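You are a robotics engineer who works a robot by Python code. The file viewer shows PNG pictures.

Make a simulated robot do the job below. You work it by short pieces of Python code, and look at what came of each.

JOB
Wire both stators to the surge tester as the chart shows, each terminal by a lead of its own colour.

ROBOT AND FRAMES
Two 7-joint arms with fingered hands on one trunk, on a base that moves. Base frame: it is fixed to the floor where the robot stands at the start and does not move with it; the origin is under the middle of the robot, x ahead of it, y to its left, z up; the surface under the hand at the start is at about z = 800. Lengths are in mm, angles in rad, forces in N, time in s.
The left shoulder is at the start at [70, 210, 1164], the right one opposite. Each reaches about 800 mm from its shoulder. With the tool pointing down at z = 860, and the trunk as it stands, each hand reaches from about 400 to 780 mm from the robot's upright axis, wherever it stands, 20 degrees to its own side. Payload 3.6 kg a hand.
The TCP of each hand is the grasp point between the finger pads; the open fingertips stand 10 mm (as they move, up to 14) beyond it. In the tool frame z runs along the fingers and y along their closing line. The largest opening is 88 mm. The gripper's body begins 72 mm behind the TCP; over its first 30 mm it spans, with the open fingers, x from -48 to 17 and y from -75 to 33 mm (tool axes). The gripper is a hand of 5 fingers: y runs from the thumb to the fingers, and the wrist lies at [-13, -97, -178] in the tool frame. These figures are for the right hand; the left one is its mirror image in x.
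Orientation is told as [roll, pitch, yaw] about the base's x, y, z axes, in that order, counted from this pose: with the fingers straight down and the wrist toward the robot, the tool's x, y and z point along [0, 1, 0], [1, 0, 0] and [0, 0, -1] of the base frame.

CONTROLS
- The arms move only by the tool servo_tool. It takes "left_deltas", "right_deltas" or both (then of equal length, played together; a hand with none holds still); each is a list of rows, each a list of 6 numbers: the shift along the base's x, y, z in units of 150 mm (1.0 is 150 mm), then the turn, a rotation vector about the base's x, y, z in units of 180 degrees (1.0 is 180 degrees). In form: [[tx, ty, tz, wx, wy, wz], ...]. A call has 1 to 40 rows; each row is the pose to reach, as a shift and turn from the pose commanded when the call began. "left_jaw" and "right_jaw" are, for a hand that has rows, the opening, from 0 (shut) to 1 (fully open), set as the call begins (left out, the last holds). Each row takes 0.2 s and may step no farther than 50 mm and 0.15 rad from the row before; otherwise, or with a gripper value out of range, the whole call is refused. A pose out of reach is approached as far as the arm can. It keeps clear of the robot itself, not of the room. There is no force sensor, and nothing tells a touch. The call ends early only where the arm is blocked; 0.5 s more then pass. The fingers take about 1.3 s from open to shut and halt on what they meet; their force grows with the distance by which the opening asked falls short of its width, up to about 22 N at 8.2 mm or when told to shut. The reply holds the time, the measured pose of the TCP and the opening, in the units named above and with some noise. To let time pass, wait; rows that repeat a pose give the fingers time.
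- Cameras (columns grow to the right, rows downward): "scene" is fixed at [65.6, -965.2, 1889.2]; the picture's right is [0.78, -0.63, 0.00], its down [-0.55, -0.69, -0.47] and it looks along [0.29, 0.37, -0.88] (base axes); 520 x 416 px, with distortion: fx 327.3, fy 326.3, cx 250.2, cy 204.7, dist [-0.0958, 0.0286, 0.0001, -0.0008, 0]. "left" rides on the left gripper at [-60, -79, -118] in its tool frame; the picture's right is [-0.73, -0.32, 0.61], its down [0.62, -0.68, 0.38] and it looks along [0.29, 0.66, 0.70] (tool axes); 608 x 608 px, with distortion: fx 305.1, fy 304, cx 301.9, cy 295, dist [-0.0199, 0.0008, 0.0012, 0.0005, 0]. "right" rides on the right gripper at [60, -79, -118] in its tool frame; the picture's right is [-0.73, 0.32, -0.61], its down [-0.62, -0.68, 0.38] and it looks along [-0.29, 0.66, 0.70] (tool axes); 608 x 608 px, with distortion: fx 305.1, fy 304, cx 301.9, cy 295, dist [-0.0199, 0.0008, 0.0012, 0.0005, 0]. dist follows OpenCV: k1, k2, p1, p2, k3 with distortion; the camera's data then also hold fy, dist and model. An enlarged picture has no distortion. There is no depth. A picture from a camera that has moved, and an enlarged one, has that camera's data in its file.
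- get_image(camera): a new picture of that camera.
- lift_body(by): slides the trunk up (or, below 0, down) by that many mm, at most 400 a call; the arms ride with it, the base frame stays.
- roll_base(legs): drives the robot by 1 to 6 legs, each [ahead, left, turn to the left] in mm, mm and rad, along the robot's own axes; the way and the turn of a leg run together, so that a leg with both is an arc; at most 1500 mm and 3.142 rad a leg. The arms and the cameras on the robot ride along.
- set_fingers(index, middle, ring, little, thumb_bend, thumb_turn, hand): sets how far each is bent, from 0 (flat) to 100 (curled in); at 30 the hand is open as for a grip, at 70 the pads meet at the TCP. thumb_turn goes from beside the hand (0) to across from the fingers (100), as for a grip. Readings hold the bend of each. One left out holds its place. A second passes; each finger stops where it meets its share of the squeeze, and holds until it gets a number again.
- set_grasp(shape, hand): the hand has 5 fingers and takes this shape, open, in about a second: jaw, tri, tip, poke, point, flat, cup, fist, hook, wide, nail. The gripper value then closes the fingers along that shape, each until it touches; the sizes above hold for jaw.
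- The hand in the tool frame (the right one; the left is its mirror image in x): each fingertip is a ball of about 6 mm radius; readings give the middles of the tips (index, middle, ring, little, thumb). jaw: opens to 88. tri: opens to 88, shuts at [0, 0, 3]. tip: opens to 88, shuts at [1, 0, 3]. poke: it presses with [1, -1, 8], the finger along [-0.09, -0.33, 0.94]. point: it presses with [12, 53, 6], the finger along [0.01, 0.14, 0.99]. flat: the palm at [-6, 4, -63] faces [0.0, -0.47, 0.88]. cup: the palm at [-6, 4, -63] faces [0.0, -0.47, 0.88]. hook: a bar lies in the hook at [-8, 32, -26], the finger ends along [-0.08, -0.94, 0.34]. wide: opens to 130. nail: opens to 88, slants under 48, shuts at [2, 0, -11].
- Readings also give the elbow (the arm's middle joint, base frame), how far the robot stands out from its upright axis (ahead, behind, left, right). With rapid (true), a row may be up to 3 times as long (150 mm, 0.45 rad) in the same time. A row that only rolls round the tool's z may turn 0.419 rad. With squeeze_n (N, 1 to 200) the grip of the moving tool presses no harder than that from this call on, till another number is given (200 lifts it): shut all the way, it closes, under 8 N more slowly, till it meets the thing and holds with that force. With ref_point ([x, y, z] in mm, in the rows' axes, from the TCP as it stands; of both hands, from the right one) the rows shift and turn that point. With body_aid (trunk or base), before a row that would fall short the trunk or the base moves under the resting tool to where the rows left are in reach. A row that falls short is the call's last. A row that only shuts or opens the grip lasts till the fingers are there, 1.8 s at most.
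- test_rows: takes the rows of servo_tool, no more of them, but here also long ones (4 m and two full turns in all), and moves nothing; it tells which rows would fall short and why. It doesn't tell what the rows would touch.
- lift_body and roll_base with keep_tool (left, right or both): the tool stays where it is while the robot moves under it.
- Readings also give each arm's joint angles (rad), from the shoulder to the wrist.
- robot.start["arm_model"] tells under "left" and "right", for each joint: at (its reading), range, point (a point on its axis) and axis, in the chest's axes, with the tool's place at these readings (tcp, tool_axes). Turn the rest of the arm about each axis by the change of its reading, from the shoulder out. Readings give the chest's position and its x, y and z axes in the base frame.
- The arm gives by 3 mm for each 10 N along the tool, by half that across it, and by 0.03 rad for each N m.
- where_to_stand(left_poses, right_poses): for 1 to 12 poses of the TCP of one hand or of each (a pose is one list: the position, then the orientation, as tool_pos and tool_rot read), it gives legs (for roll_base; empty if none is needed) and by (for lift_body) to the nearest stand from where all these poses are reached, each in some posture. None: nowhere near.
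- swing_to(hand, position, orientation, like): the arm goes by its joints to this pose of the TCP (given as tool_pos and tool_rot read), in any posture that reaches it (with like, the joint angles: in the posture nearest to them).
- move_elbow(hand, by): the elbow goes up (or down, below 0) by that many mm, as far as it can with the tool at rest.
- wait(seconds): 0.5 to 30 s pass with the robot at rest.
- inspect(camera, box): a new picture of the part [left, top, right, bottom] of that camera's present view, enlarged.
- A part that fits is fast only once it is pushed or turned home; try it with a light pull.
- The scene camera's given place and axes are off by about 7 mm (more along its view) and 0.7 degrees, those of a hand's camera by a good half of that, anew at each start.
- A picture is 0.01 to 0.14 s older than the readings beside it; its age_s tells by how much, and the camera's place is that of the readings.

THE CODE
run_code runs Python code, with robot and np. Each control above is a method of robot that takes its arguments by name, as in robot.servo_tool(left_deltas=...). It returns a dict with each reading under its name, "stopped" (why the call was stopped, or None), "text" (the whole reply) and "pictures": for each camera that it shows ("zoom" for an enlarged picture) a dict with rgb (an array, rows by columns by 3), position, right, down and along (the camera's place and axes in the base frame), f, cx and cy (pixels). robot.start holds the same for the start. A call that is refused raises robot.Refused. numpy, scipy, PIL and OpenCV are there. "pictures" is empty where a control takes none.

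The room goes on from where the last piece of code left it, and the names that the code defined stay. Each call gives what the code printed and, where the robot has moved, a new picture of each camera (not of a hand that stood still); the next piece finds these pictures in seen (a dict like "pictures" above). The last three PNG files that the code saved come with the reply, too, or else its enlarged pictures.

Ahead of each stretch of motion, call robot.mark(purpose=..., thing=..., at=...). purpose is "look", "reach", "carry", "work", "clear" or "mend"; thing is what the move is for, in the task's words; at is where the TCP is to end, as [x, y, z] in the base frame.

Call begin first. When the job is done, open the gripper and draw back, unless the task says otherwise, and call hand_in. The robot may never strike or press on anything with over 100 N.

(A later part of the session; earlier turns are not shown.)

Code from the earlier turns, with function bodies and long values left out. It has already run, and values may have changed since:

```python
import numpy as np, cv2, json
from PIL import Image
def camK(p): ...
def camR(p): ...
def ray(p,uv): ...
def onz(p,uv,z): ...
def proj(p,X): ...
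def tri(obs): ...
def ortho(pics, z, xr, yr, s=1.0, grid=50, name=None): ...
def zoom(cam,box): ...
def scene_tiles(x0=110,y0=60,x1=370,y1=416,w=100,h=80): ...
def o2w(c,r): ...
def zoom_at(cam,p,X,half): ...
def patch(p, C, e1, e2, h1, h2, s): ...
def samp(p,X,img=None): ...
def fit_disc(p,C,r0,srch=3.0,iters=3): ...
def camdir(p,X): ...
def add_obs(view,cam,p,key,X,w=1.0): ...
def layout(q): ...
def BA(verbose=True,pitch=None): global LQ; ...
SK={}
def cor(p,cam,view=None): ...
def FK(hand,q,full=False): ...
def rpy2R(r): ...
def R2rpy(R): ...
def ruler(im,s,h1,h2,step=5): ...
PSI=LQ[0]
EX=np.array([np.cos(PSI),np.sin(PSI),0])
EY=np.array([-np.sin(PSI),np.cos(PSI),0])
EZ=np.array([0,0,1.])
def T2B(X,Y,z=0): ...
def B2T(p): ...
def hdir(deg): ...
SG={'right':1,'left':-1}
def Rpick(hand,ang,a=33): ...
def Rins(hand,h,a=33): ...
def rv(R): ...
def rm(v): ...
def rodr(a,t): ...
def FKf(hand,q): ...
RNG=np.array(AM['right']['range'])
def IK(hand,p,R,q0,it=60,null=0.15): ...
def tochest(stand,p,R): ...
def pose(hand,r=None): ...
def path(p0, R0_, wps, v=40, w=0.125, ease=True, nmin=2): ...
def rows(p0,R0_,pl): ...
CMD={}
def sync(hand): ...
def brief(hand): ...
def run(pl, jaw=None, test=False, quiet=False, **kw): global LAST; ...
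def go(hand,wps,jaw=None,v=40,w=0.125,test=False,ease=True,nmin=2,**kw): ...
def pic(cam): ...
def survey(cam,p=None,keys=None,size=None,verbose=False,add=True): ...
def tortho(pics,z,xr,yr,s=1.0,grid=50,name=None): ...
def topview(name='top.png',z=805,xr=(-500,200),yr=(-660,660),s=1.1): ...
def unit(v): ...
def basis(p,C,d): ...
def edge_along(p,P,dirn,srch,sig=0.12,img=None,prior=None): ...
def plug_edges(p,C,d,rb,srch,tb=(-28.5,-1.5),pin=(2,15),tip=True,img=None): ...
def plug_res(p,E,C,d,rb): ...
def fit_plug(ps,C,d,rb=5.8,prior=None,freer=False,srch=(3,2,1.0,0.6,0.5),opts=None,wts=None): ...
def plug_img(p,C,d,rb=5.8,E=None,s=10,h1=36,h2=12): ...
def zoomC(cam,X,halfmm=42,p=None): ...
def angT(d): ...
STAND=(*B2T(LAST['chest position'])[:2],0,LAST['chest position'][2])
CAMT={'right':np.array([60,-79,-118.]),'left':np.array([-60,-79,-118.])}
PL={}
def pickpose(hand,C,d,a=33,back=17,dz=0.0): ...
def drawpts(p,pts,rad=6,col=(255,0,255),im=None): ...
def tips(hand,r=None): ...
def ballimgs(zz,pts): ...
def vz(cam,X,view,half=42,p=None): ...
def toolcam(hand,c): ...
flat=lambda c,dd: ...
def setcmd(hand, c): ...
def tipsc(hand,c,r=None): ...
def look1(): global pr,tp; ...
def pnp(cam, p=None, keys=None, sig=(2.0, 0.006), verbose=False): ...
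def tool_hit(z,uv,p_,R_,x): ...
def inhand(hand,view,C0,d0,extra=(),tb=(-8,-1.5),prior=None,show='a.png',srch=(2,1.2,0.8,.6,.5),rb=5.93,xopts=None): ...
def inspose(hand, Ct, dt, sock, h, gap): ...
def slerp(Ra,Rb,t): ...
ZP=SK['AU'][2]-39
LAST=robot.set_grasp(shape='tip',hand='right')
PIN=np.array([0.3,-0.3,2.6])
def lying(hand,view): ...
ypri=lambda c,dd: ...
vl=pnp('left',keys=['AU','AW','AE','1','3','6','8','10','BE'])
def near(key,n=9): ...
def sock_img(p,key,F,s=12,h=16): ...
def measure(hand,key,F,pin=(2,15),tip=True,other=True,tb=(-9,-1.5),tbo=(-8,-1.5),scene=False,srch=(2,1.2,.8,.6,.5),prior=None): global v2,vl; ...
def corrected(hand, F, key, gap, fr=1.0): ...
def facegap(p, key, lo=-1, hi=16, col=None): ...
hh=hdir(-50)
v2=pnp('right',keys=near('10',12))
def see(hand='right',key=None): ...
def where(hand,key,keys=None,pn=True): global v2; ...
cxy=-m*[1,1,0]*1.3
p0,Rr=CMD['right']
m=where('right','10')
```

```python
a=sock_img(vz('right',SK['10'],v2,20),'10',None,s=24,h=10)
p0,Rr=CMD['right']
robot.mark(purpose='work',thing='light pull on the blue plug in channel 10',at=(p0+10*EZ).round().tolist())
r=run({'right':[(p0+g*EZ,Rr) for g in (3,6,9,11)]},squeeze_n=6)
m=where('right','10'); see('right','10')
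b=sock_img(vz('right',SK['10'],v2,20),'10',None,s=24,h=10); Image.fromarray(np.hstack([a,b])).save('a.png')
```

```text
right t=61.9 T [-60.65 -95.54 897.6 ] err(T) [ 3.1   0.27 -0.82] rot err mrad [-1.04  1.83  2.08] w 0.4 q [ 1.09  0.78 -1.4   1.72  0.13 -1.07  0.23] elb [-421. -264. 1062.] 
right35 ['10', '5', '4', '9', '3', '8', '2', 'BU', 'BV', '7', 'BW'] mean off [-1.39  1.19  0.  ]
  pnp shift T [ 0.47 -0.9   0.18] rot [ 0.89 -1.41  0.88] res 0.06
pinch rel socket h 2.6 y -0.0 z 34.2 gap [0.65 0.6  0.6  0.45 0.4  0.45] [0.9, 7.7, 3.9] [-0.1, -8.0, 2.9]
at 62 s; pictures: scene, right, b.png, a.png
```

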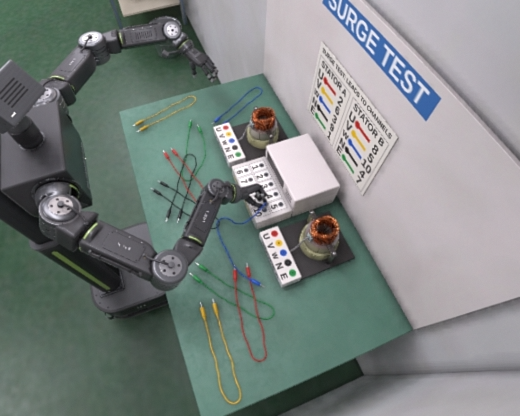

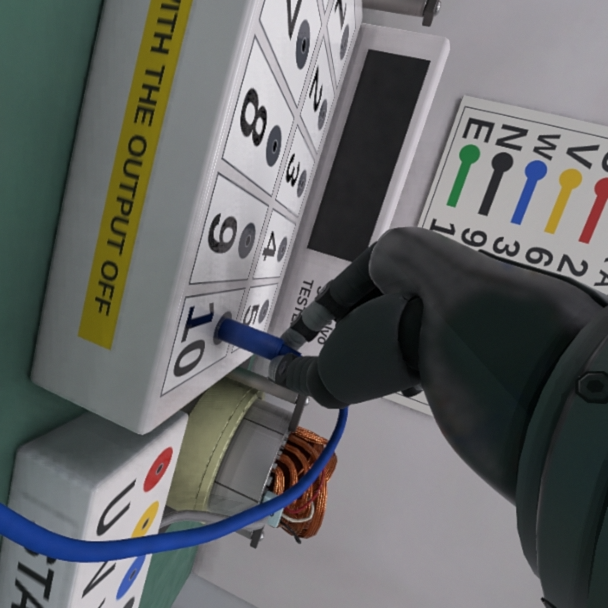

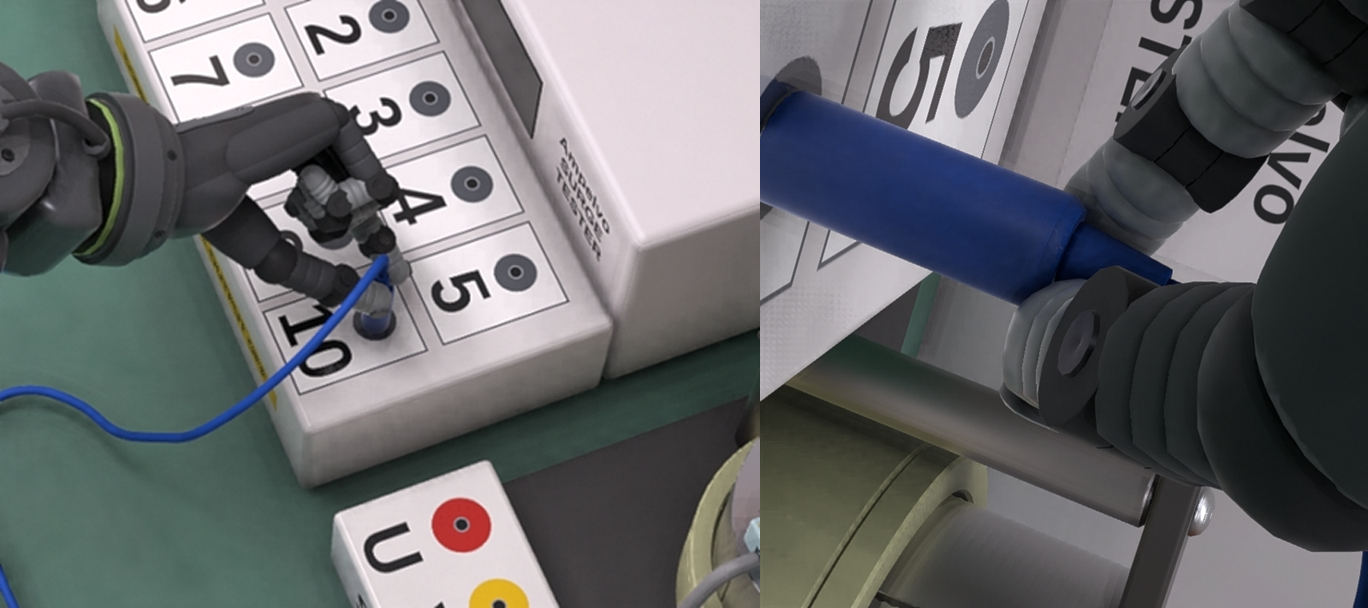

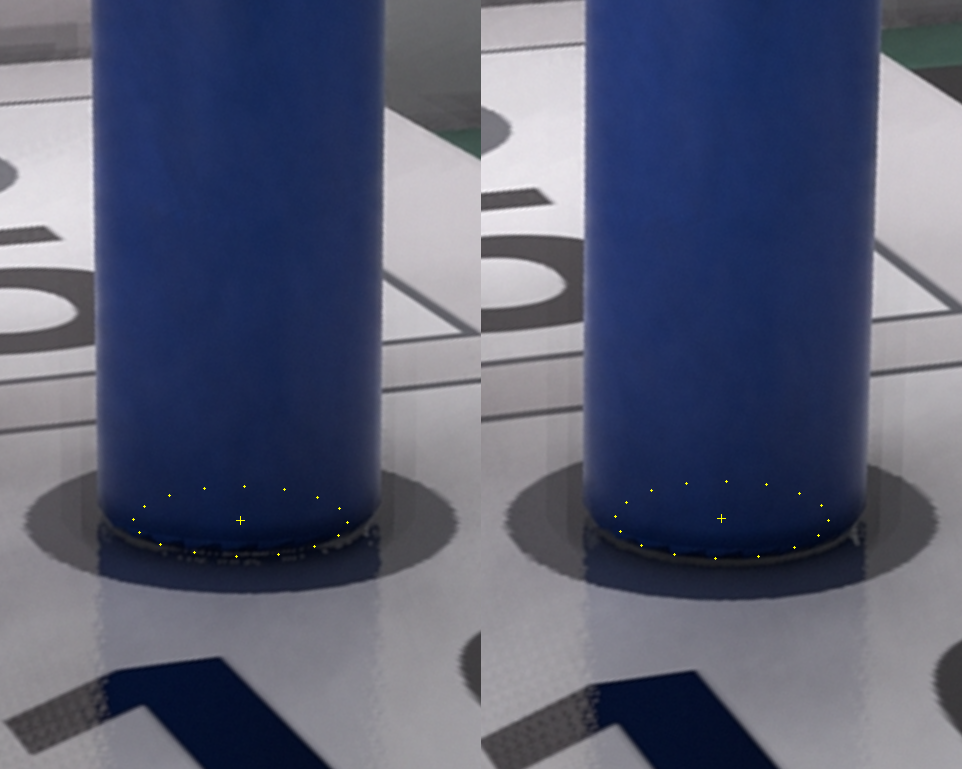

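```python
zs=zoomC('scene',T2B(-190,-300,ZP))
o=tortho(zs,ZP,(-260,-130),(-380,-220),6,grid=10,name='a.png')
zl=vz('left',T2B(-185,-310,ZP),vl); Image.fromarray(zl['rgb']).save('b.png')
def feas(hand,p,R,stand=None,q0=None,tries=1):
    stand=stand or STAND; best=None
    seeds=[q0 if q0 is not None else LAST[hand+'_joint angles']]+[np.random.RandomState(i).uniform(RNG[:,0],RNG[:,1])*0.7 for i in range(tries-1)]
    for q in seeds:
        q,err,m,P=IK(hand,*tochest(stand,p,R),q,it=45)
        sc=(err<1,m)
        if best is None or sc>best[0]: best=(sc,q,err,m,P)
    return best[1:]
for ang in (302,):
    p,R=pickpose('right',T2B(-176,-325,ZP),hdir(ang),a=38)
    for i in range(6):
        q,err,m,P=feas('right',p,R,q0=np.random.RandomState(i).uniform(RNG[:,0],RNG[:,1])*0.7 if i else None); print(ang,round(err,1),round(m,2),q,P[3].round())
```

```text
302 4.8 0.0 [ 1.62  0.56 -2.56  1.23  1.46 -1.41 -2.74] [ 337. -358.  -10.]
302 4.8 0.0 [ 1.62  0.56 -2.56  1.23  1.46 -1.41 -2.74] [ 337. -358.  -10.]
302 4.8 0.0 [ 1.62  0.56 -2.56  1.23  1.46 -1.41 -2.74] [ 337. -358.  -10.]
302 0.0 0.03 [ 0.9  -0.37  1.17  1.23  1.32  1.17 -0.85] [ 306. -122. -175.]
302 10.0 0.0 [ 1.6  -0.18  2.5   1.22  2.86 -0.77  3.  ] [ 373. -171.  -15.]
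302 5.2 0.0 [ 1.62  0.56 -2.56  1.23 -1.69  1.41  0.4 ] [ 337. -358.  -10.]
at 62 s; pictures: a.png, b.png
```

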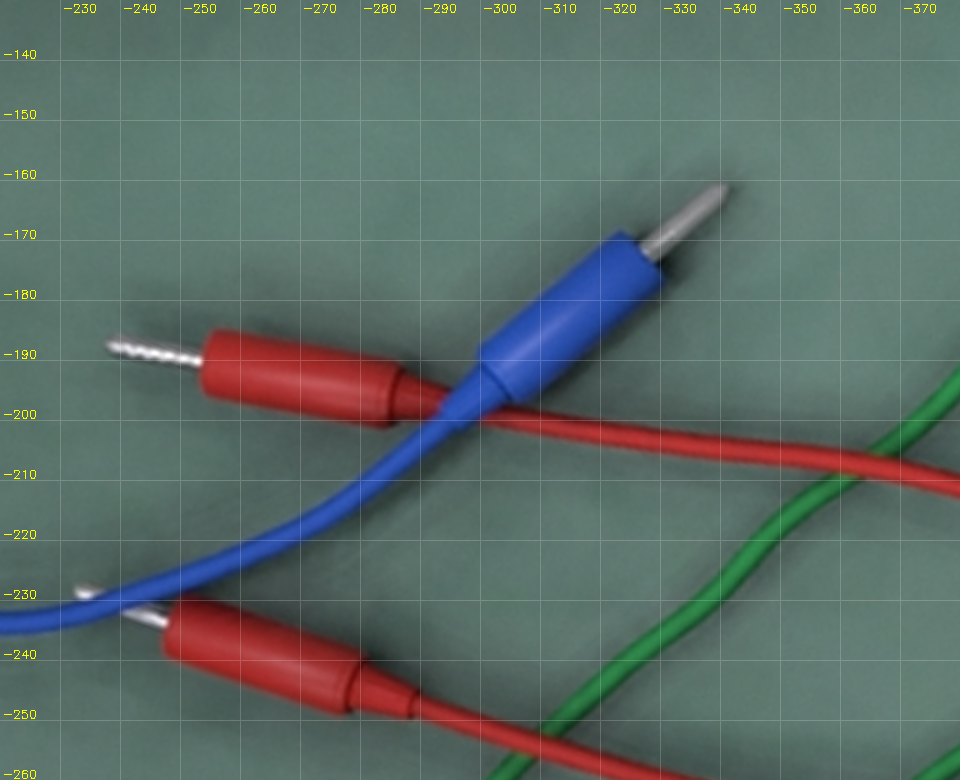

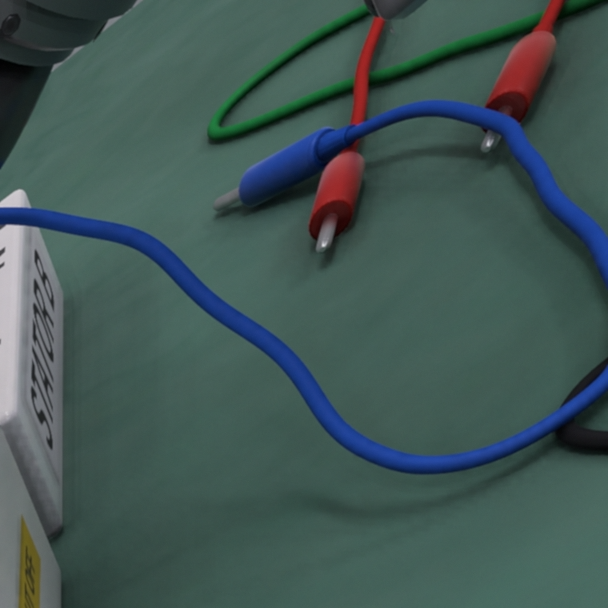

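```python
d=unit(hdir(308)-0.25*EZ); C=T2B(-173.5,-326,ZP+1.5)
F=fit_plug([zs,zl],C,d,rb=5.88,srch=(4,3,2,1.2,.8,.6)); print(B2T(F['C']),angT(F['d']),np.degrees(np.arcsin(F['d'][2])),F['info'])
Image.fromarray(np.vstack([plug_img(p,F['C'],F['d'],5.9,E) for p,E in zip([zs,zl],F['E'])])).save('a.png')
PL['b1']=(F['C'],F['d'])
def pickpose2(hand,C,d,a=38,back=20,dz=0.0,roll=0.0):
    # follows the plug's own pitch; roll>0 lowers the index side
    u=unit(EZ-d*(d@EZ)); a=np.radians(a); z=np.sin(a)*d-np.cos(a)*u; x=SG[hand]*(np.cos(a)*d+np.sin(a)*u); R=np.c_[x,np.cross(z,x),z]
    ax=np.cross(R[:,1],-u); R=rm(ax*np.radians(roll))@R
    return C-back*d+dz*EZ-R@(PIN*np.array([SG[hand],1,1])),R
for dzs in (0,100,200):
  for a,roll in ((38,0),(38,12),(45,12)):
    p,R=pickpose2('right',*PL['b1'],a=a,roll=roll); st=(*STAND[:3],STAND[3]+dzs)
    q,err,m,P=feas('right',p,R,st,q0=[1.3,0.8,-2.2,1.2,1.4,-1.2,-2.5]); print(dzs,a,roll,round(err,1),round(m,2),q,P[3].round())
```

```text
[-172.88 -327.15  807.68] 312.87636180546474 -12.466966682877729 [{'b': (56, 56, -0.08), 'p': (14, 28, -0.17), 'f': (8, 8, 0.01), 't': (3, 3, -0.06)}, {'b': (27, 30, 0.01), 'p': (19, 22, 0.08), 'f': (2, 2, 0.02)}]
0 38 0 5.2 0.0 [ 1.67  0.7  -2.47  1.32  1.39 -1.4  -3.  ] [ 315. -392.    2.]
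0 38 12 0.0 0.03 [ 1.67  0.86 -2.36  1.42  1.32 -1.31 -2.97] [ 285. -427.    3.]
0 45 12 0.0 0.08 [ 1.66  0.85 -2.37  1.47  1.2  -1.34 -2.8 ] [ 287. -425.   -1.]
100 38 0 9.3 0.0 [ 1.33  0.58 -2.36  0.98  1.35 -1.27 -3.  ] [ 324. -359.  -81.]
100 38 12 0.0 0.03 [ 1.35  0.73 -2.25  1.14  1.27 -1.16 -2.97] [ 301. -397.  -70.]
100 45 12 0.0 0.2 [ 1.32  0.72 -2.24  1.18  1.14 -1.2  -2.8 ] [ 301. -395.  -76.]
200 38 0 58.1 0.0 [ 0.89  0.26 -2.16  0.16  1.41 -1.12 -3.  ] [ 293. -265. -201.]
200 38 12 24.4 0.0 [ 0.99  0.46 -2.14  0.52  1.38 -0.99 -3.  ] [ 299. -322. -168.]
200 45 12 0.0 0.02 [ 0.97  0.46 -2.1   0.57  1.18 -1.01 -2.98] [ 296. -322. -173.]
at 62 s; pictures: a.png
```

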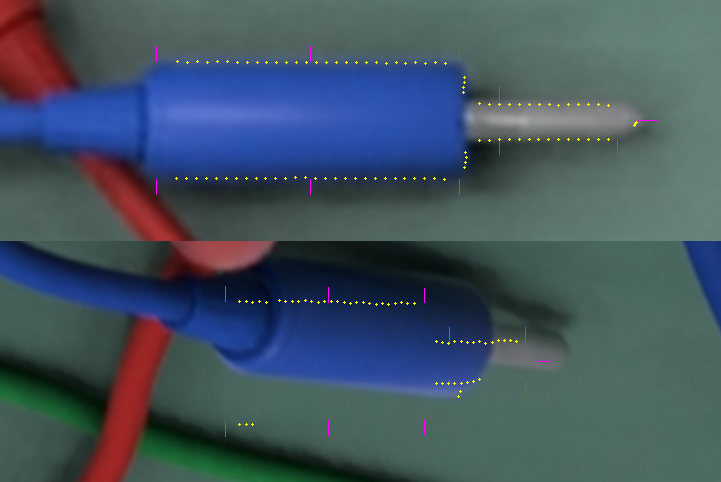

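```python
Pt=[]
for uvl,(X,Y) in [((215,207),(-161,-341)),((245,194),(-172.5,-327)),((322,146),(-193,-303))]:
    Q,res=tri([(zl,uvl),(zs,proj(zs,T2B(X,Y,ZP)))]); Pt.append(Q); print(B2T(Q),res)
d=unit(Pt[0]-Pt[2]); F=fit_plug([zs,zl],Pt[1],d,rb=5.88,srch=(2,1.2,.8,.6)); print(B2T(F['C']),angT(F['d']),np.degrees(np.arcsin(F['d'][2])),F['info'])
Image.fromarray(np.vstack([plug_img(p,F['C'],F['d'],5.9,E) for p,E in zip([zs,zl],F['E'])])).save('a.png')
PL['b1']=(F['C'],F['d'])
setcmd('right',cor(pic('right'),'right',v2)); p0,Rr=CMD['right']
pG,RG=pickpose2('right',*PL['b1'],a=45,back=17,roll=12)
Rm=Rpick('right',30,10)
print(np.degrees(np.linalg.norm(rv(RG@Rr.T))))
qa=np.array(LAST['right_joint angles']); qb,err,m,P=feas('right',pG+35*EZ,RG,q0=[1.3,0.8,-2.2,1.2,1.4,-1.2,-2.5]); print(qb,err,m)
def fromchest(stand,p,R):
    c=T2B(stand[0],stand[1],stand[3]); Rc=rm([0,0,PSI+np.radians(stand[2])]); return c+Rc@p,Rc@R
for t in (0.25,0.5,0.75):
    p,R=fromchest(STAND,*FKf('right',qa+(qb-qa)*t)[:2]); print(t,B2T(p),'z dir',np.array([R[:,2]@EX,R[:,2]@EY,R[2,2]]),'x dir',np.array([R[:,0]@EX,R[:,0]@EY,R[2,0]]))
```

```text
[-159.28 -339.98  802.33] [np.float64(1.0727149337873538), np.float64(1.0727149337872406)]
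[-169.82 -326.37  804.4 ] [np.float64(2.339866095609369), np.float64(2.339866095609168)]
[-191.83 -303.91  810.62] [np.float64(1.5642045704341951), np.float64(1.5642045704342766)]
[-169.96 -328.36  805.17] 313.29309997705946 -7.112786335839534 [{'b': (51, 54, -0.11), 'p': (14, 14, -0.0), 'f': (3, 3, 0.03)}, {'b': (40, 46, 0.03), 'p': (20, 26, -0.19), 'f': (7, 7, -0.02)}]
171.00915298854616
[ 1.74  0.86 -2.41  1.55  1.14 -1.38 -2.73] 2.354374299424019e-13 0.030110129712275446
0.25 [ -80.24 -140.77  876.64] z dir [ 0.6  -0.75 -0.27] x dir [-0.69 -0.3  -0.66]
0.5 [-100.47 -195.88  862.97] z dir [ 0.75 -0.63 -0.19] x dir [-0.65 -0.76 -0.03]
0.75 [-131.11 -254.99  851.17] z dir [ 0.78 -0.46 -0.42] x dir [-0.19 -0.82  0.54]
at 62 s; pictures: a.png
```

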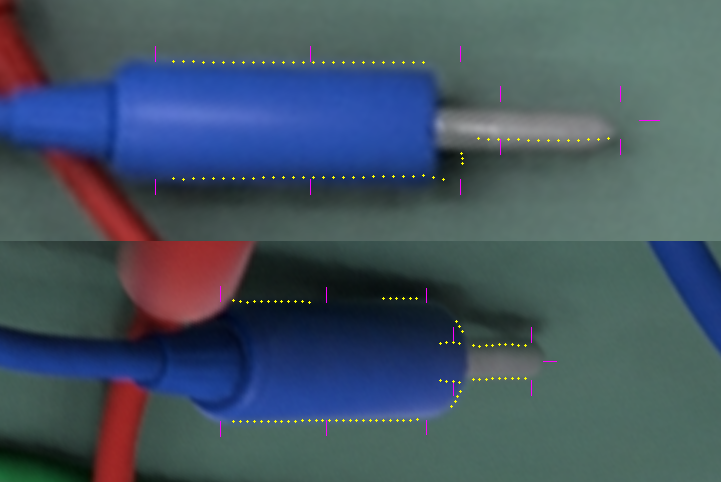

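```python
PL['b1']=(T2B(-172.9,-327.15,807.7),unit(hdir(313)*np.cos(0.218)-np.sin(0.218)*EZ))
pG,RG=pickpose2('right',*PL['b1'],a=45,back=17,roll=14)
Rs=[fromchest(STAND,*FKf('right',qa+(qb-qa)*t)[:2])[1] for t in (0.25,0.5,0.75)]
wps=[(p0-35*hh+8*EZ,Rr),(T2B(-120,-70,965),Rs[0]),(T2B(-140,-180,985),Rs[1]),(T2B(-170,-290,930),Rs[2]),(pG+35*EZ,RG)]
go('right',wps,test=True,w=0.14); go('right',wps+[(pG,RG)],test=True,w=0.14)
```

```text
25 rows: every row is in reach
26 rows: every row is in reach
at 62 s; pictures: scene
```

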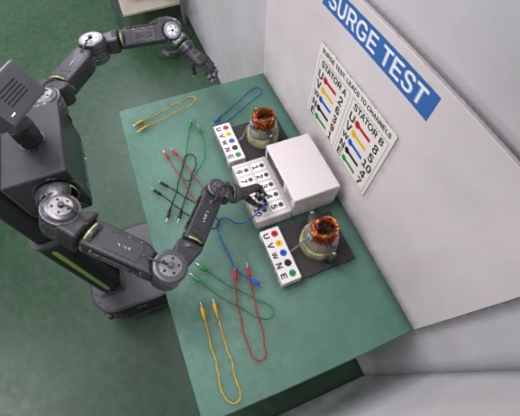

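```python
robot.mark(purpose='clear',thing='blue plug in channel 10',at=wps[0][0].round().tolist())
pl=[(p0,Rr)]+path(p0,Rr,wps,w=0.14)
robot.mark(purpose='reach',thing='blue lead, other plug',at=pG.round().tolist())
r=run({'right':pl},jaw={'right':19/88},squeeze_n=8)
v2=pnp('right')
```

```text
right t=68.4 T [-183.14 -315.56  849.9 ] err(T) [ 2.73 -1.31  1.61] rot err mrad [ 0.9  -2.39 -6.06] w 19.2 q [ 1.84  0.84 -2.51  1.54  1.29 -1.3  -2.8 ] elb [-416. -283. 1198.] 
right36 ['BN'] mean off [2.39 0.82 0.  ]
  pnp shift T [-1.19 -1.27 -0.59] rot [-1.54  2.05 -1.31] res 0.01
at 68 s; pictures: scene, right, 632_zoom.png
```

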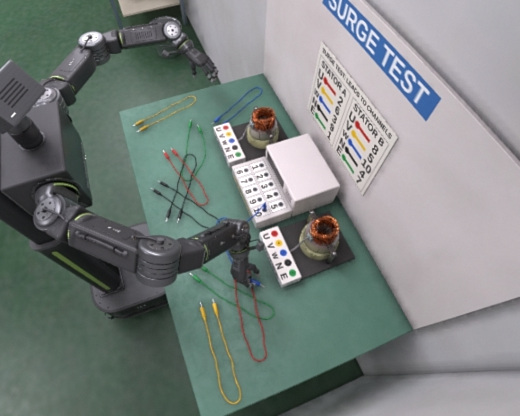

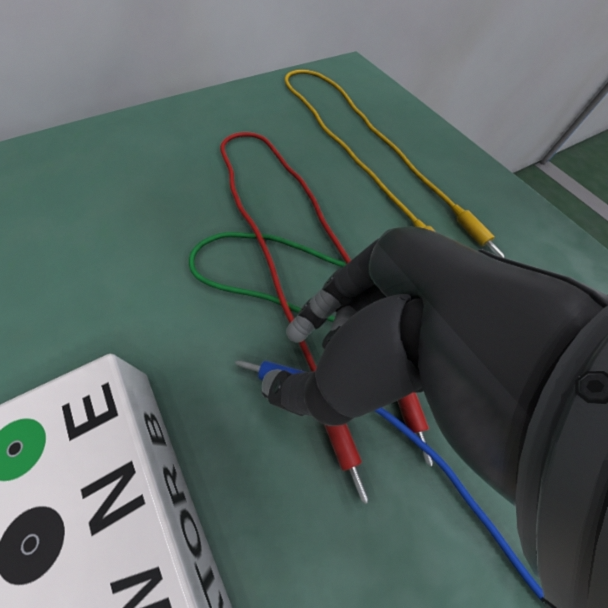

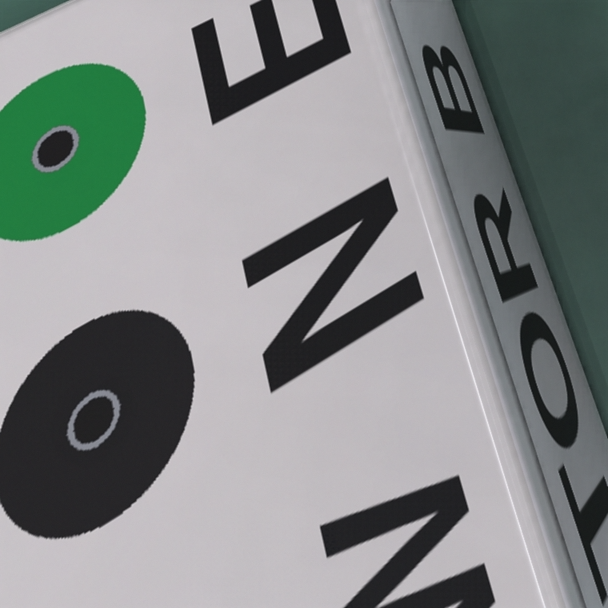

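```python
zr=vz('right',PL['b1'][0],v2,35)
F=fit_plug([zr,zs],*PL['b1'],rb=5.9,opts=[dict(tb=(-5,-1.5)),{}],srch=(3,2,1.2,.8,.6)); print(B2T(F['C']),angT(F['d']),np.degrees(np.arcsin(F['d'][2])),F['info'])
Image.fromarray(np.vstack([plug_img(p,F['C'],F['d'],5.9,E) for p,E in zip([zr,zs],F['E'])])).save('a.png')
F1=fit_plug([zr],F['C'],F['d'],rb=5.9,opts=[dict(tb=(-5,-1.5))],srch=(1.2,.8,.6),prior=lambda c,dd:np.r_[(c[2]-807.7)/0.5,(dd[2]+0.216)/0.02]); print(B2T(F1['C']),angT(F1['d']),F1['info'])
vl=pnp('left'); zl=vz('left',PL['b1'][0]+15*EZ,vl,50); tp=tipsc('right',cor(pic('right'),'right',v2)); print(B2T(tp[[0,4]]))
Image.fromarray(np.hstack([drawpts(zl,list(tp[[0,4]])+[F['C'],F['C']-32*F['d']]),zr['rgb']])).save('b.png')
```

```text
[-172.29 -327.12  807.26] 312.324483205754 -7.004375279284992 [{'b': (5, 5, 0.09), 'p': (28, 28, -0.04), 'f': (8, 8, 0.02), 't': (3, 3, 0.02)}, {'b': (55, 56, -0.09), 'p': (14, 28, -0.21), 'f': (8, 8, 0.0), 't': (0, 3, -0.31)}]
[-172.5  -326.77  807.69] 311.22192960717507 [{'b': (5, 5, 0.04), 'p': (28, 28, -0.06), 'f': (8, 8, 0.0), 't': (0, 3, 0.95)}]
left37 ['AU', 'AV', 'AW', 'AN', 'AE', '1', '2', '3', '4', '5', '6', '7', '8', '9', '10', 'BU', 'BV', 'BW', 'BN', 'BE'] mean off [0.58 0.27 0.  ]
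  pnp shift T [-0.07 -0.1   1.12] rot [ 0.9   2.16 -0.14] res 0.13
[[-194.95 -327.84  842.99]
 [-170.84 -307.24  851.84]]
at 68 s; pictures: a.png, b.png
```

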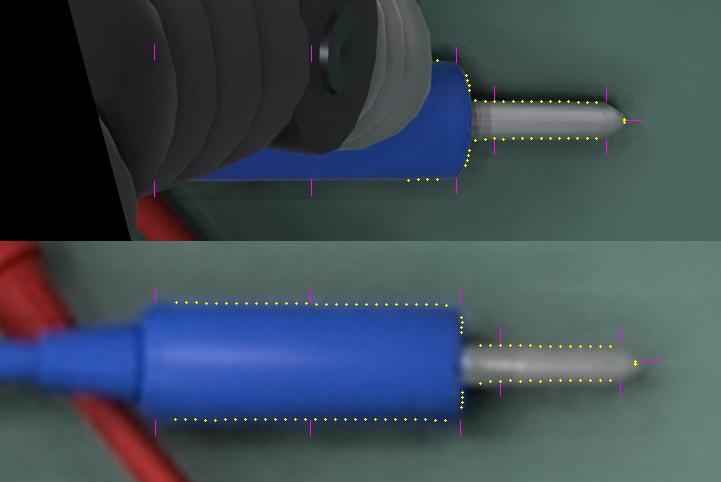

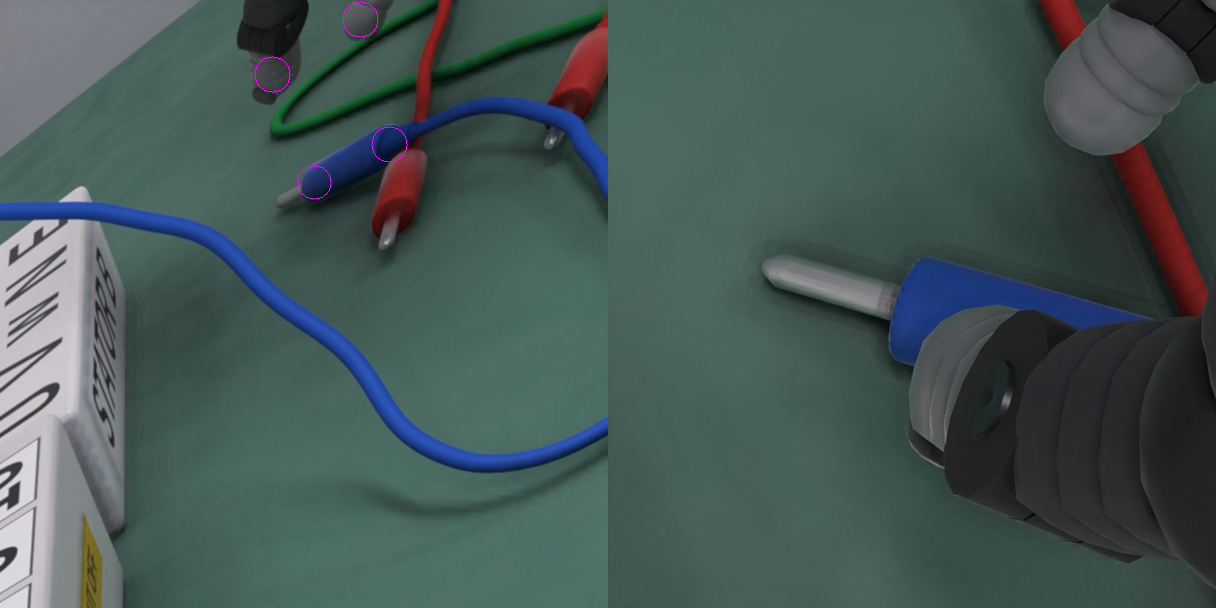

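```python
PL['b1']=(F['C'],unit(hdir(312.3)*np.cos(0.13)-np.sin(0.13)*EZ))
setcmd('right',cor(pic('right'),'right',v2)); p0,Rr=CMD['right']
pG,RG=pickpose2('right',*PL['b1'],a=42,back=18,roll=7,dz=-1.0)
wps=[(pG+14*EZ,RG),(pG,RG)]
if go('right',wps,v=12,test=True):
    robot.mark(purpose='reach',thing='blue lead, other plug',at=pG.round().tolist())
    r=go('right',wps,v=12); print(r['right_fingertips'])
    v2=pnp('right'); vl=pnp('left'); zl=vz('left',PL['b1'][0]+15*EZ,vl,50); tp=tipsc('right',cor(pic('right'),'right',v2)); print(B2T(tp[[0,4]]),B2T(PL['b1'][0]-18*PL['b1'][1]))
    zr=cor(zoom('right',[210,290,340,420]),'right',v2)
    Image.fromarray(np.hstack([drawpts(zl,tp[[0,4]]),zr['rgb']])).save('b.png')
```

```text
5 rows: every row is in reach
right t=70.0 T [-185.8 -309.9  812.4] err(T) [0.04 3.08 1.88] rot err mrad [-4.83  1.32  1.74] w 19.6 q [ 1.7   0.71 -2.53  1.44  1.27 -1.31 -2.75] elb [-391. -253. 1177.] 
[[0.3, 15.4, 3.0], [-6.3, -2.5, -39.8], [-21.5, -5.8, -47.4], [-29.9, -7.6, -51.8], [0.1, -16.4, 2.8]]
right38 [] mean off None
left39 ['AU', 'AV', 'AW', 'AN', 'AE', '1', '2', '3', '4', '5', '6', '7', '8', '9', '10', 'BU', 'BV', 'BW', 'BN', 'BE'] mean off [-0.29  0.92  0.  ]
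  pnp shift T [ 0.14 -0.81  0.58] rot [0.06 2.49 1.97] res 0.07
[[-194.02 -320.85  809.16]
 [-170.66 -299.61  812.91]] [-184.31 -313.92  809.6 ]
at 71 s; pictures: scene, right, b.png
```

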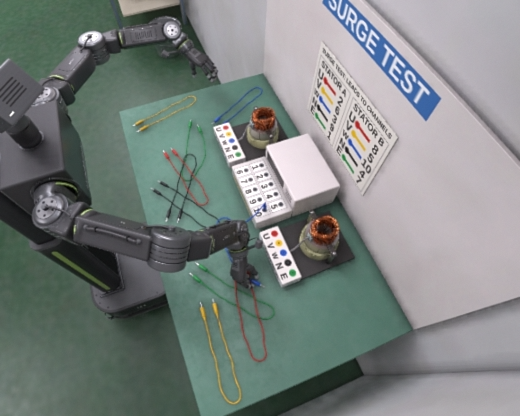

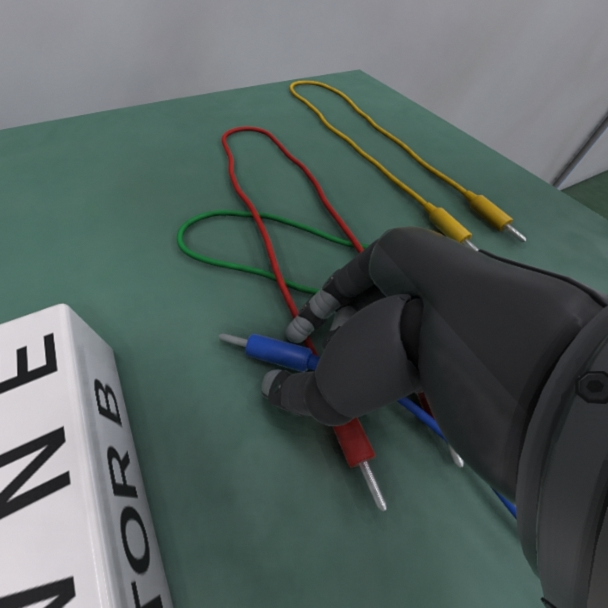

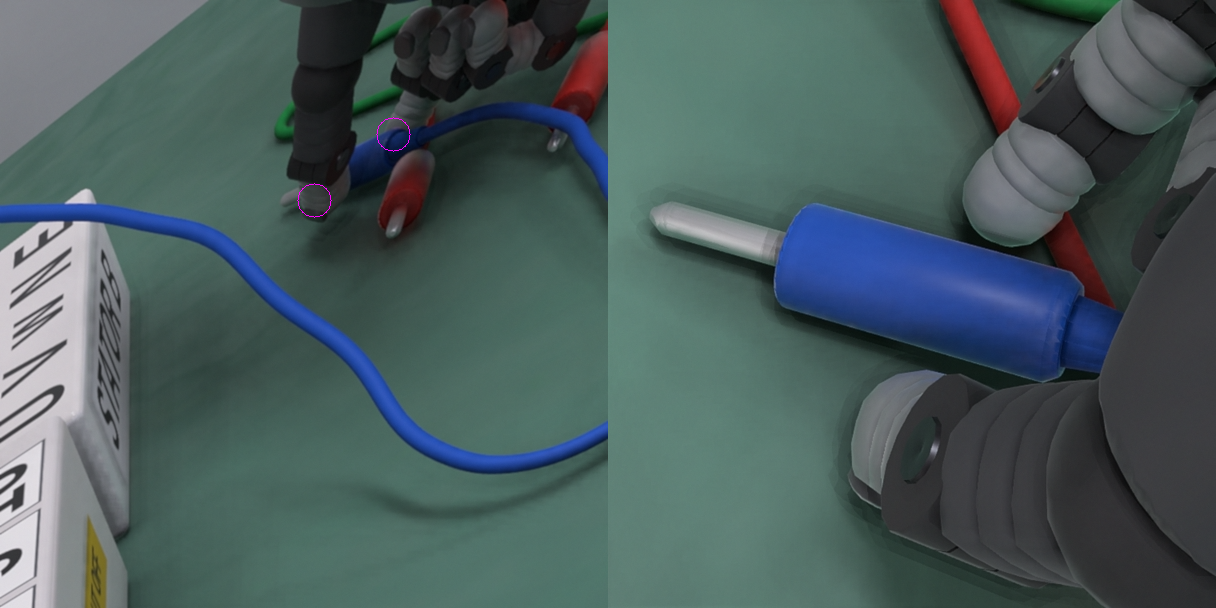

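```python
p0,Rr=CMD['right']; p1=p0+2*Rr[:,1]-1.8*EZ
r=run({'right':[(p1,Rr)]*5},jaw={'right':0},squeeze_n=8); print(r['right_fingertips'])
z0=zoom('right',[210,290,340,420])['rgb']
robot.mark(purpose='carry',thing='blue lead plug to stator B terminal W',at=(SK['BW']+45*EZ).round().tolist())
r=go('right',[(p1+45*EZ,Rr)],v=15); print(r['right_fingertips'])
v2=pnp('right'); vl=pnp('left')
a_=np.radians(42); d1=np.array([np.cos(a_),0,np.sin(a_)])
F=inhand('right',v2,np.array([0,0.5,3.5])+19*d1,d1,tb=(-9,-1.5),prior=ypri,show='b.png',srch=(3,2,1.2,.8,.6,.5))
z1=zoom('right',[210,290,340,420])['rgb']; Image.fromarray(np.hstack([z0,z1])).save('a.png')
```

```text
right t=72.5 T [-189.2 -311.1  810.3] err(T) [-1.86  3.2   1.82] rot err mrad [-6.65  0.52  1.5 ] w 4.6 q [ 1.7   0.72 -2.53  1.44  1.27 -1.31 -2.75] elb [-391. -253. 1174.] 
[[1.0, 8.2, 3.8], [-7.6, -2.7, -46.4], [-21.8, -6.6, -50.6], [-30.0, -6.0, -55.8], [-0.9, -10.9, 3.8]]
right t=74.1 T [-189.04 -311.89  853.9 ] err(T) [-1.71  2.4   0.42] rot err mrad [-2.1  2.5  5.1] w 3.8 q [ 1.81  0.78 -2.53  1.54  1.27 -1.38 -2.79] elb [-404. -266. 1198.] 
[[1.2, 8.8, 3.9], [-7.4, -3.1, -46.5], [-20.0, -3.6, -52.2], [-31.2, -4.6, -58.5], [-0.5, -11.1, 2.4]]
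right40 [] mean off None
left41 ['AU', 'AV', 'AW', 'AN', 'AE', '1', '2', '3', '4', '5', '6', '7', '8', '9', '10', 'BU', 'BV', 'BW', 'BN', 'BE'] mean off [ 1.06 -3.23  0.  ]
  pnp shift T [-0.92 -0.35  0.09] rot [1.2  3.41 0.9 ] res 0.1
in hand C [15.35 -0.15 17.16] d [0.801, -0.027, 0.598] a 36.7 skew -1.5 tip [29.77 -0.63 27.92] [{'b': (16, 16, 0.01), 'p': (21, 28, -0.11), 'f': (8, 8, -0.01), 't': (3, 3, 0.02)}]
at 74 s; pictures: scene, right, b.png, a.png
```

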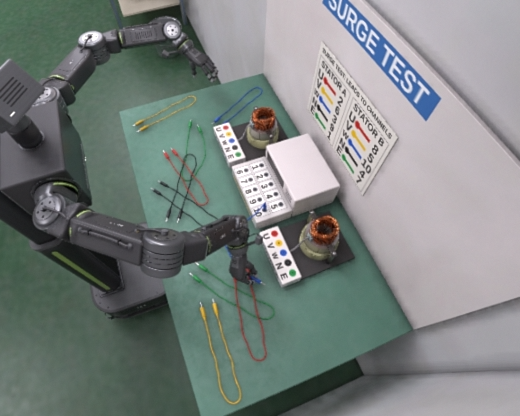

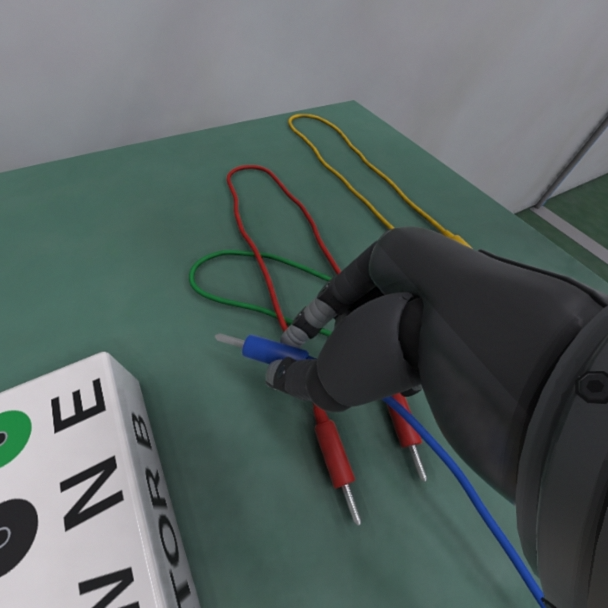

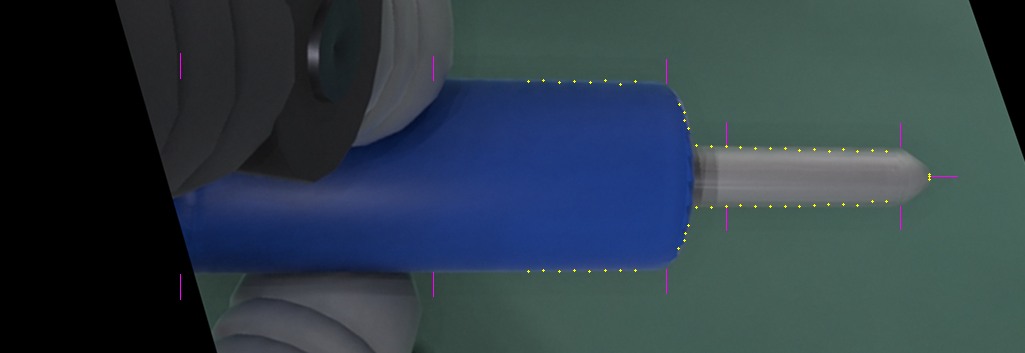

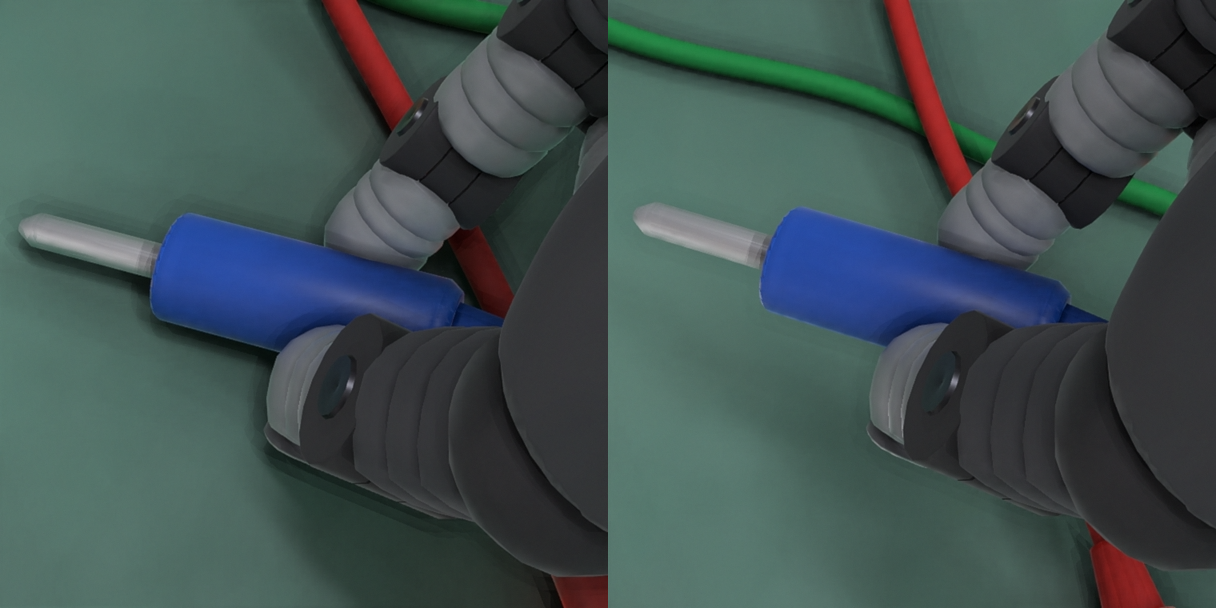

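```python
setcmd('right',cor(pic('right'),'right',v2)); p0,Rr=CMD['right']
HH=-15
pH,RH=inspose('right',F['Ct'],F['dt'],SK['BW'],HH,8)
def jmid(hand,pb,Rb,ts,q0=None):
    qa=np.array(LAST[hand+'_joint angles']); qb,err,m,P=feas(hand,pb,Rb,q0=q0); print('end q',qb,round(err,1),round(m,2))
    return [fromchest(STAND,*FKf(hand,qa+(qb-qa)*t)[:2]) for t in ts]
M=jmid('right',pH,RH,(0.25,0.5,0.75),q0=[1.1,0.9,-1.4,1.4,0,0,0.2])
for p,R in M:
    d=R@F['dt']; print(B2T(p),'d',np.array([d@EX,d@EY,d[2]]),'y',np.array([R[:,1]@EX,R[:,1]@EY,R[2,1]]),'cam',B2T(p+R@CAMT['right']))
wps=[(T2B(-175,-305,885),M[0][1]),(T2B(-155,-292,905),M[1][1]),(T2B(-120,-275,908),M[2][1]),(pH,RH)]
go('right',wps,v=32,w=0.14,test=True)
```

```text
end q [ 1.32  1.18 -1.75  1.32 -0.27  0.33  0.57] 0.0 0.82
[ -92.69 -299.8   861.04] d [ 0.33 -0.93  0.15] y [-0.45 -0.27 -0.85] cam [-173.62 -285.85  991.5 ]
[ -40.73 -287.06  886.33] d [ 0.14 -0.94 -0.32] y [ 0.1   0.36 -0.93] cam [-180.62 -307.23  947.88]
[ -29.88 -270.73  901.9 ] d [ 0.19 -0.54 -0.82] y [ 0.29  0.84 -0.45] cam [-179.45 -305.76  914.84]
25 rows: every row is in reach
at 74 s; pictures: scene
```

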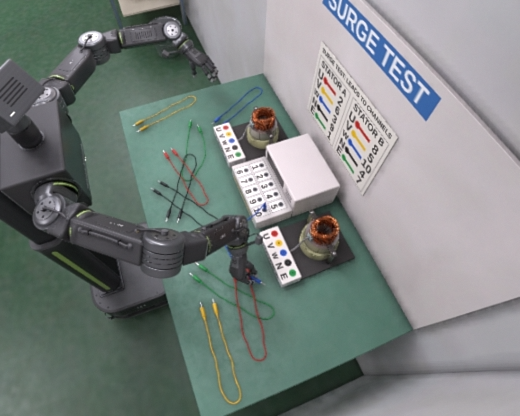

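```python
r=go('right',wps,v=32,w=0.14); print(r['right_fingertips'])
F=measure('right','BW',F,srch=(3,2,1.2,.8,.6,.5))
```

```text
right t=79.6 T [ -70.61 -262.77  891.1 ] err(T) [-3.55 -0.25 -3.39] rot err mrad [-4.33  0.02  3.92] w 6.0 q [ 1.71  1.1  -2.33  1.34  0.49  0.34 -0.01] elb [-477. -330. 1165.] 
[[0.5, 8.0, 2.8], [-6.8, -2.8, -46.1], [-20.0, -3.6, -52.2], [-29.9, -6.1, -57.4], [-1.0, -11.2, 3.2]]
right42 ['BW', 'BV', 'BN', 'BU', '5', 'BE', '10', '9'] mean off [-0.74 -1.1   0.  ]
  pnp shift T [-0.38  0.29  0.07] rot [ 1.03 -0.69  0.96] res 0.04
left43 ['BW', 'BV', 'BN', 'BU', 'BE', '10', '5', 'AU', 'AE', '1'] mean off [ 0.77 -3.65  0.  ]
  pnp shift T [-1.07 -0.37  0.08] rot [1.24 2.8  1.  ] res 0.09
in hand [14.8  -2.68 16.81] a 38.9 skew -4.9 [{'b': (16, 16, 0.08), 'p': (27, 28, 0.0), 'f': (8, 8, -0.0), 't': (3, 3, 0.07)}, {'b': (14, 14, -0.12), 'p': (28, 28, 0.04), 'f': (8, 8, -0.01), 't': (0, 3, 0.48)}]
TIP-SOCKET X -4.25 Y -5.76 z 5.93 | lean X 1.3 Y -4.1 deg | face gap 23.88
at 80 s; pictures: scene, right, a.png
```

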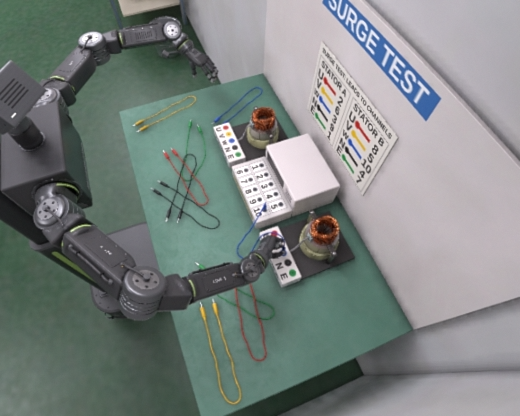

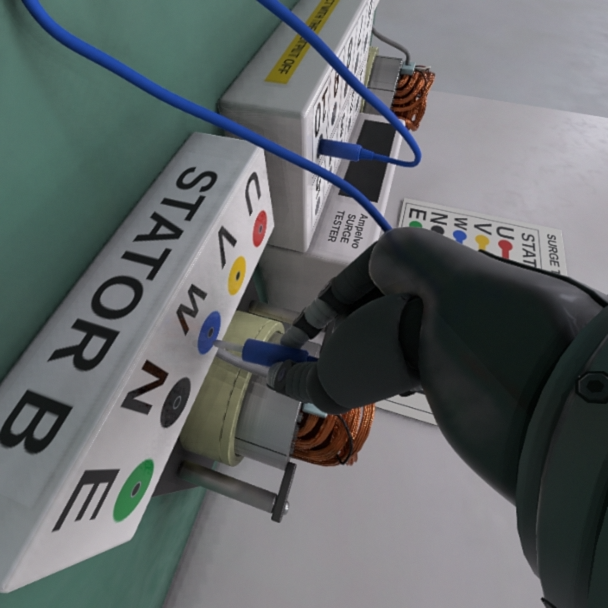

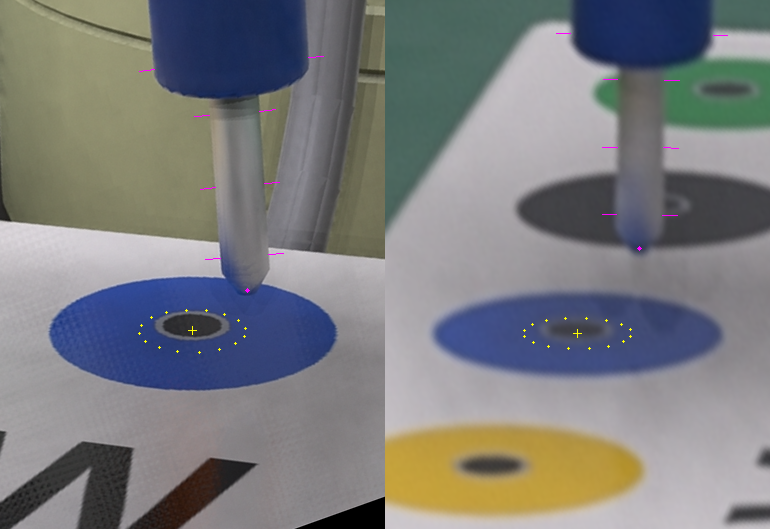

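```python
r=run({'right':[corrected('right',F,'BW',g) for g in (4.5,2.5)]})
F=measure('right','BW',F)
```

```text
right t=80.3 T [ -62.78 -260.98  889.2 ] err(T) [-0.85 -1.38 -2.17] rot err mrad [-1.23 -5.15  1.83] w 6.0 q [ 1.64  1.08 -2.26  1.27  0.44  0.41  0.1 ] elb [-467. -327. 1159.] 
right44 ['BW', 'BV', 'BN', 'BU', 'BE', '10'] mean off [-1.63 -1.02  0.  ]
  pnp shift T [-0.54  0.98  0.66] rot [-0.5  -0.52 -1.78] res 0.04
left45 ['BV', 'BN', 'BU', '10', '5', 'AU', 'AE', '1'] mean off [ 0.81 -3.72  0.  ]
  pnp shift T [-0.88 -0.34  0.04] rot [1.34 3.15 0.96] res 0.09
in hand [14.82 -2.74 16.77] a 39.0 skew -5.0 [{'b': (16, 16, 0.07), 'p': (26, 28, -0.01), 'f': (8, 8, -0.01), 't': (0, 3, 0.4)}, {'b': (14, 14, -0.09), 'p': (28, 28, -0.0), 'f': (7, 8, -0.02), 't': (0, 3, 0.4)}]
TIP-SOCKET X 1.20 Y 0.22 z 2.51 | lean X 0.2 Y 0.0 deg | face gap 20.51
at 80 s; pictures: scene, right, a.png
```

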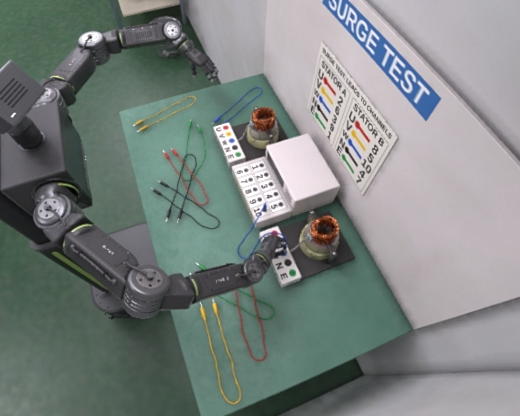

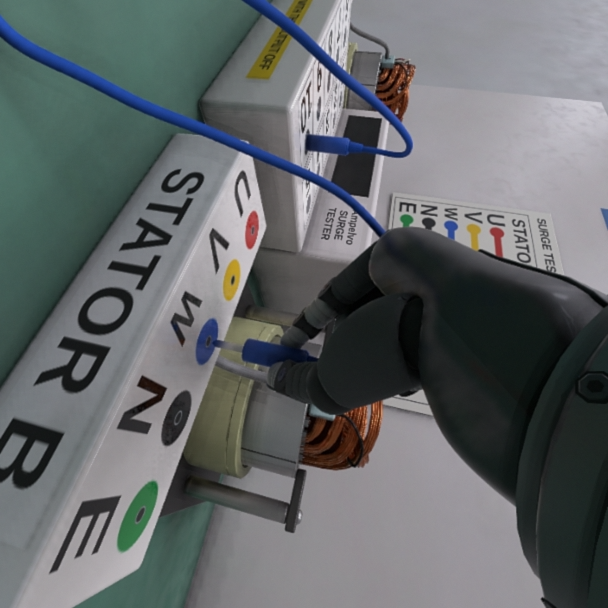

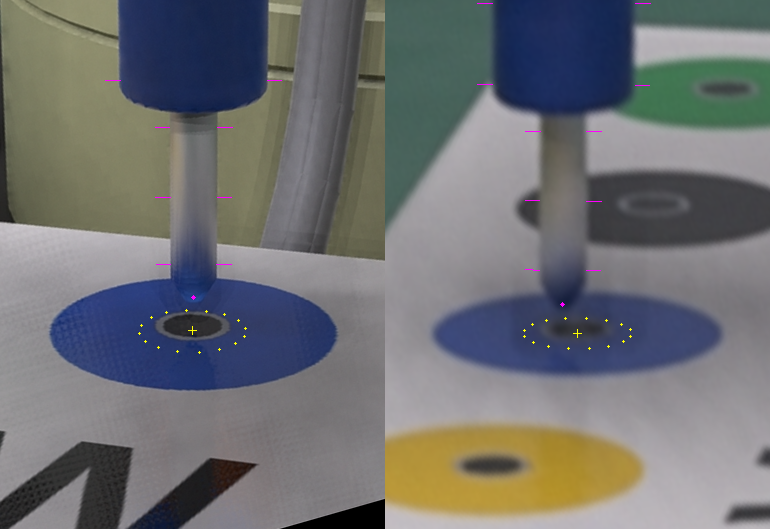

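```python
robot.mark(purpose='work',thing='blue lead plug into stator B terminal W',at=corrected('right',F,'BW',-18)[0].round().tolist())
r=run({'right':[corrected('right',F,'BW',g) for g in (1.5,-1,-4,-8,-12.5)]}); print(r['right_fingertips'])
m=where('right','BW'); see('right','BW')
```

```text
right t=82.0 T [ -66.57 -260.31  875.2 ] err(T) [-3.6  -0.49 -1.17] rot err mrad [ 0.28 -1.14  2.54] w 4.7 q [ 1.55  1.09 -2.17  1.24  0.4   0.41  0.11] elb [-470. -324. 1146.] 
[[1.3, 9.5, 4.0], [-6.9, -1.7, -46.5], [-21.5, -4.5, -53.9], [-29.7, -5.2, -57.9], [-2.0, -9.7, 1.9]]
right46 ['BW', 'BV', 'BN', 'BU', 'BE'] mean off [-0.54  0.91  0.  ]
  pnp shift T [-1.17 -1.04  0.66] rot [-0.84 -0.35 -0.56] res 0.05
pinch rel socket h -3.7 y 1.6 z 26.8 gap [7.35 7.4  7.5  7.5  7.35 7.1 ] [1.3, 9.5, 4.0] [-2.0, -9.7, 1.9]
at 82 s; pictures: scene, right, b.png
```

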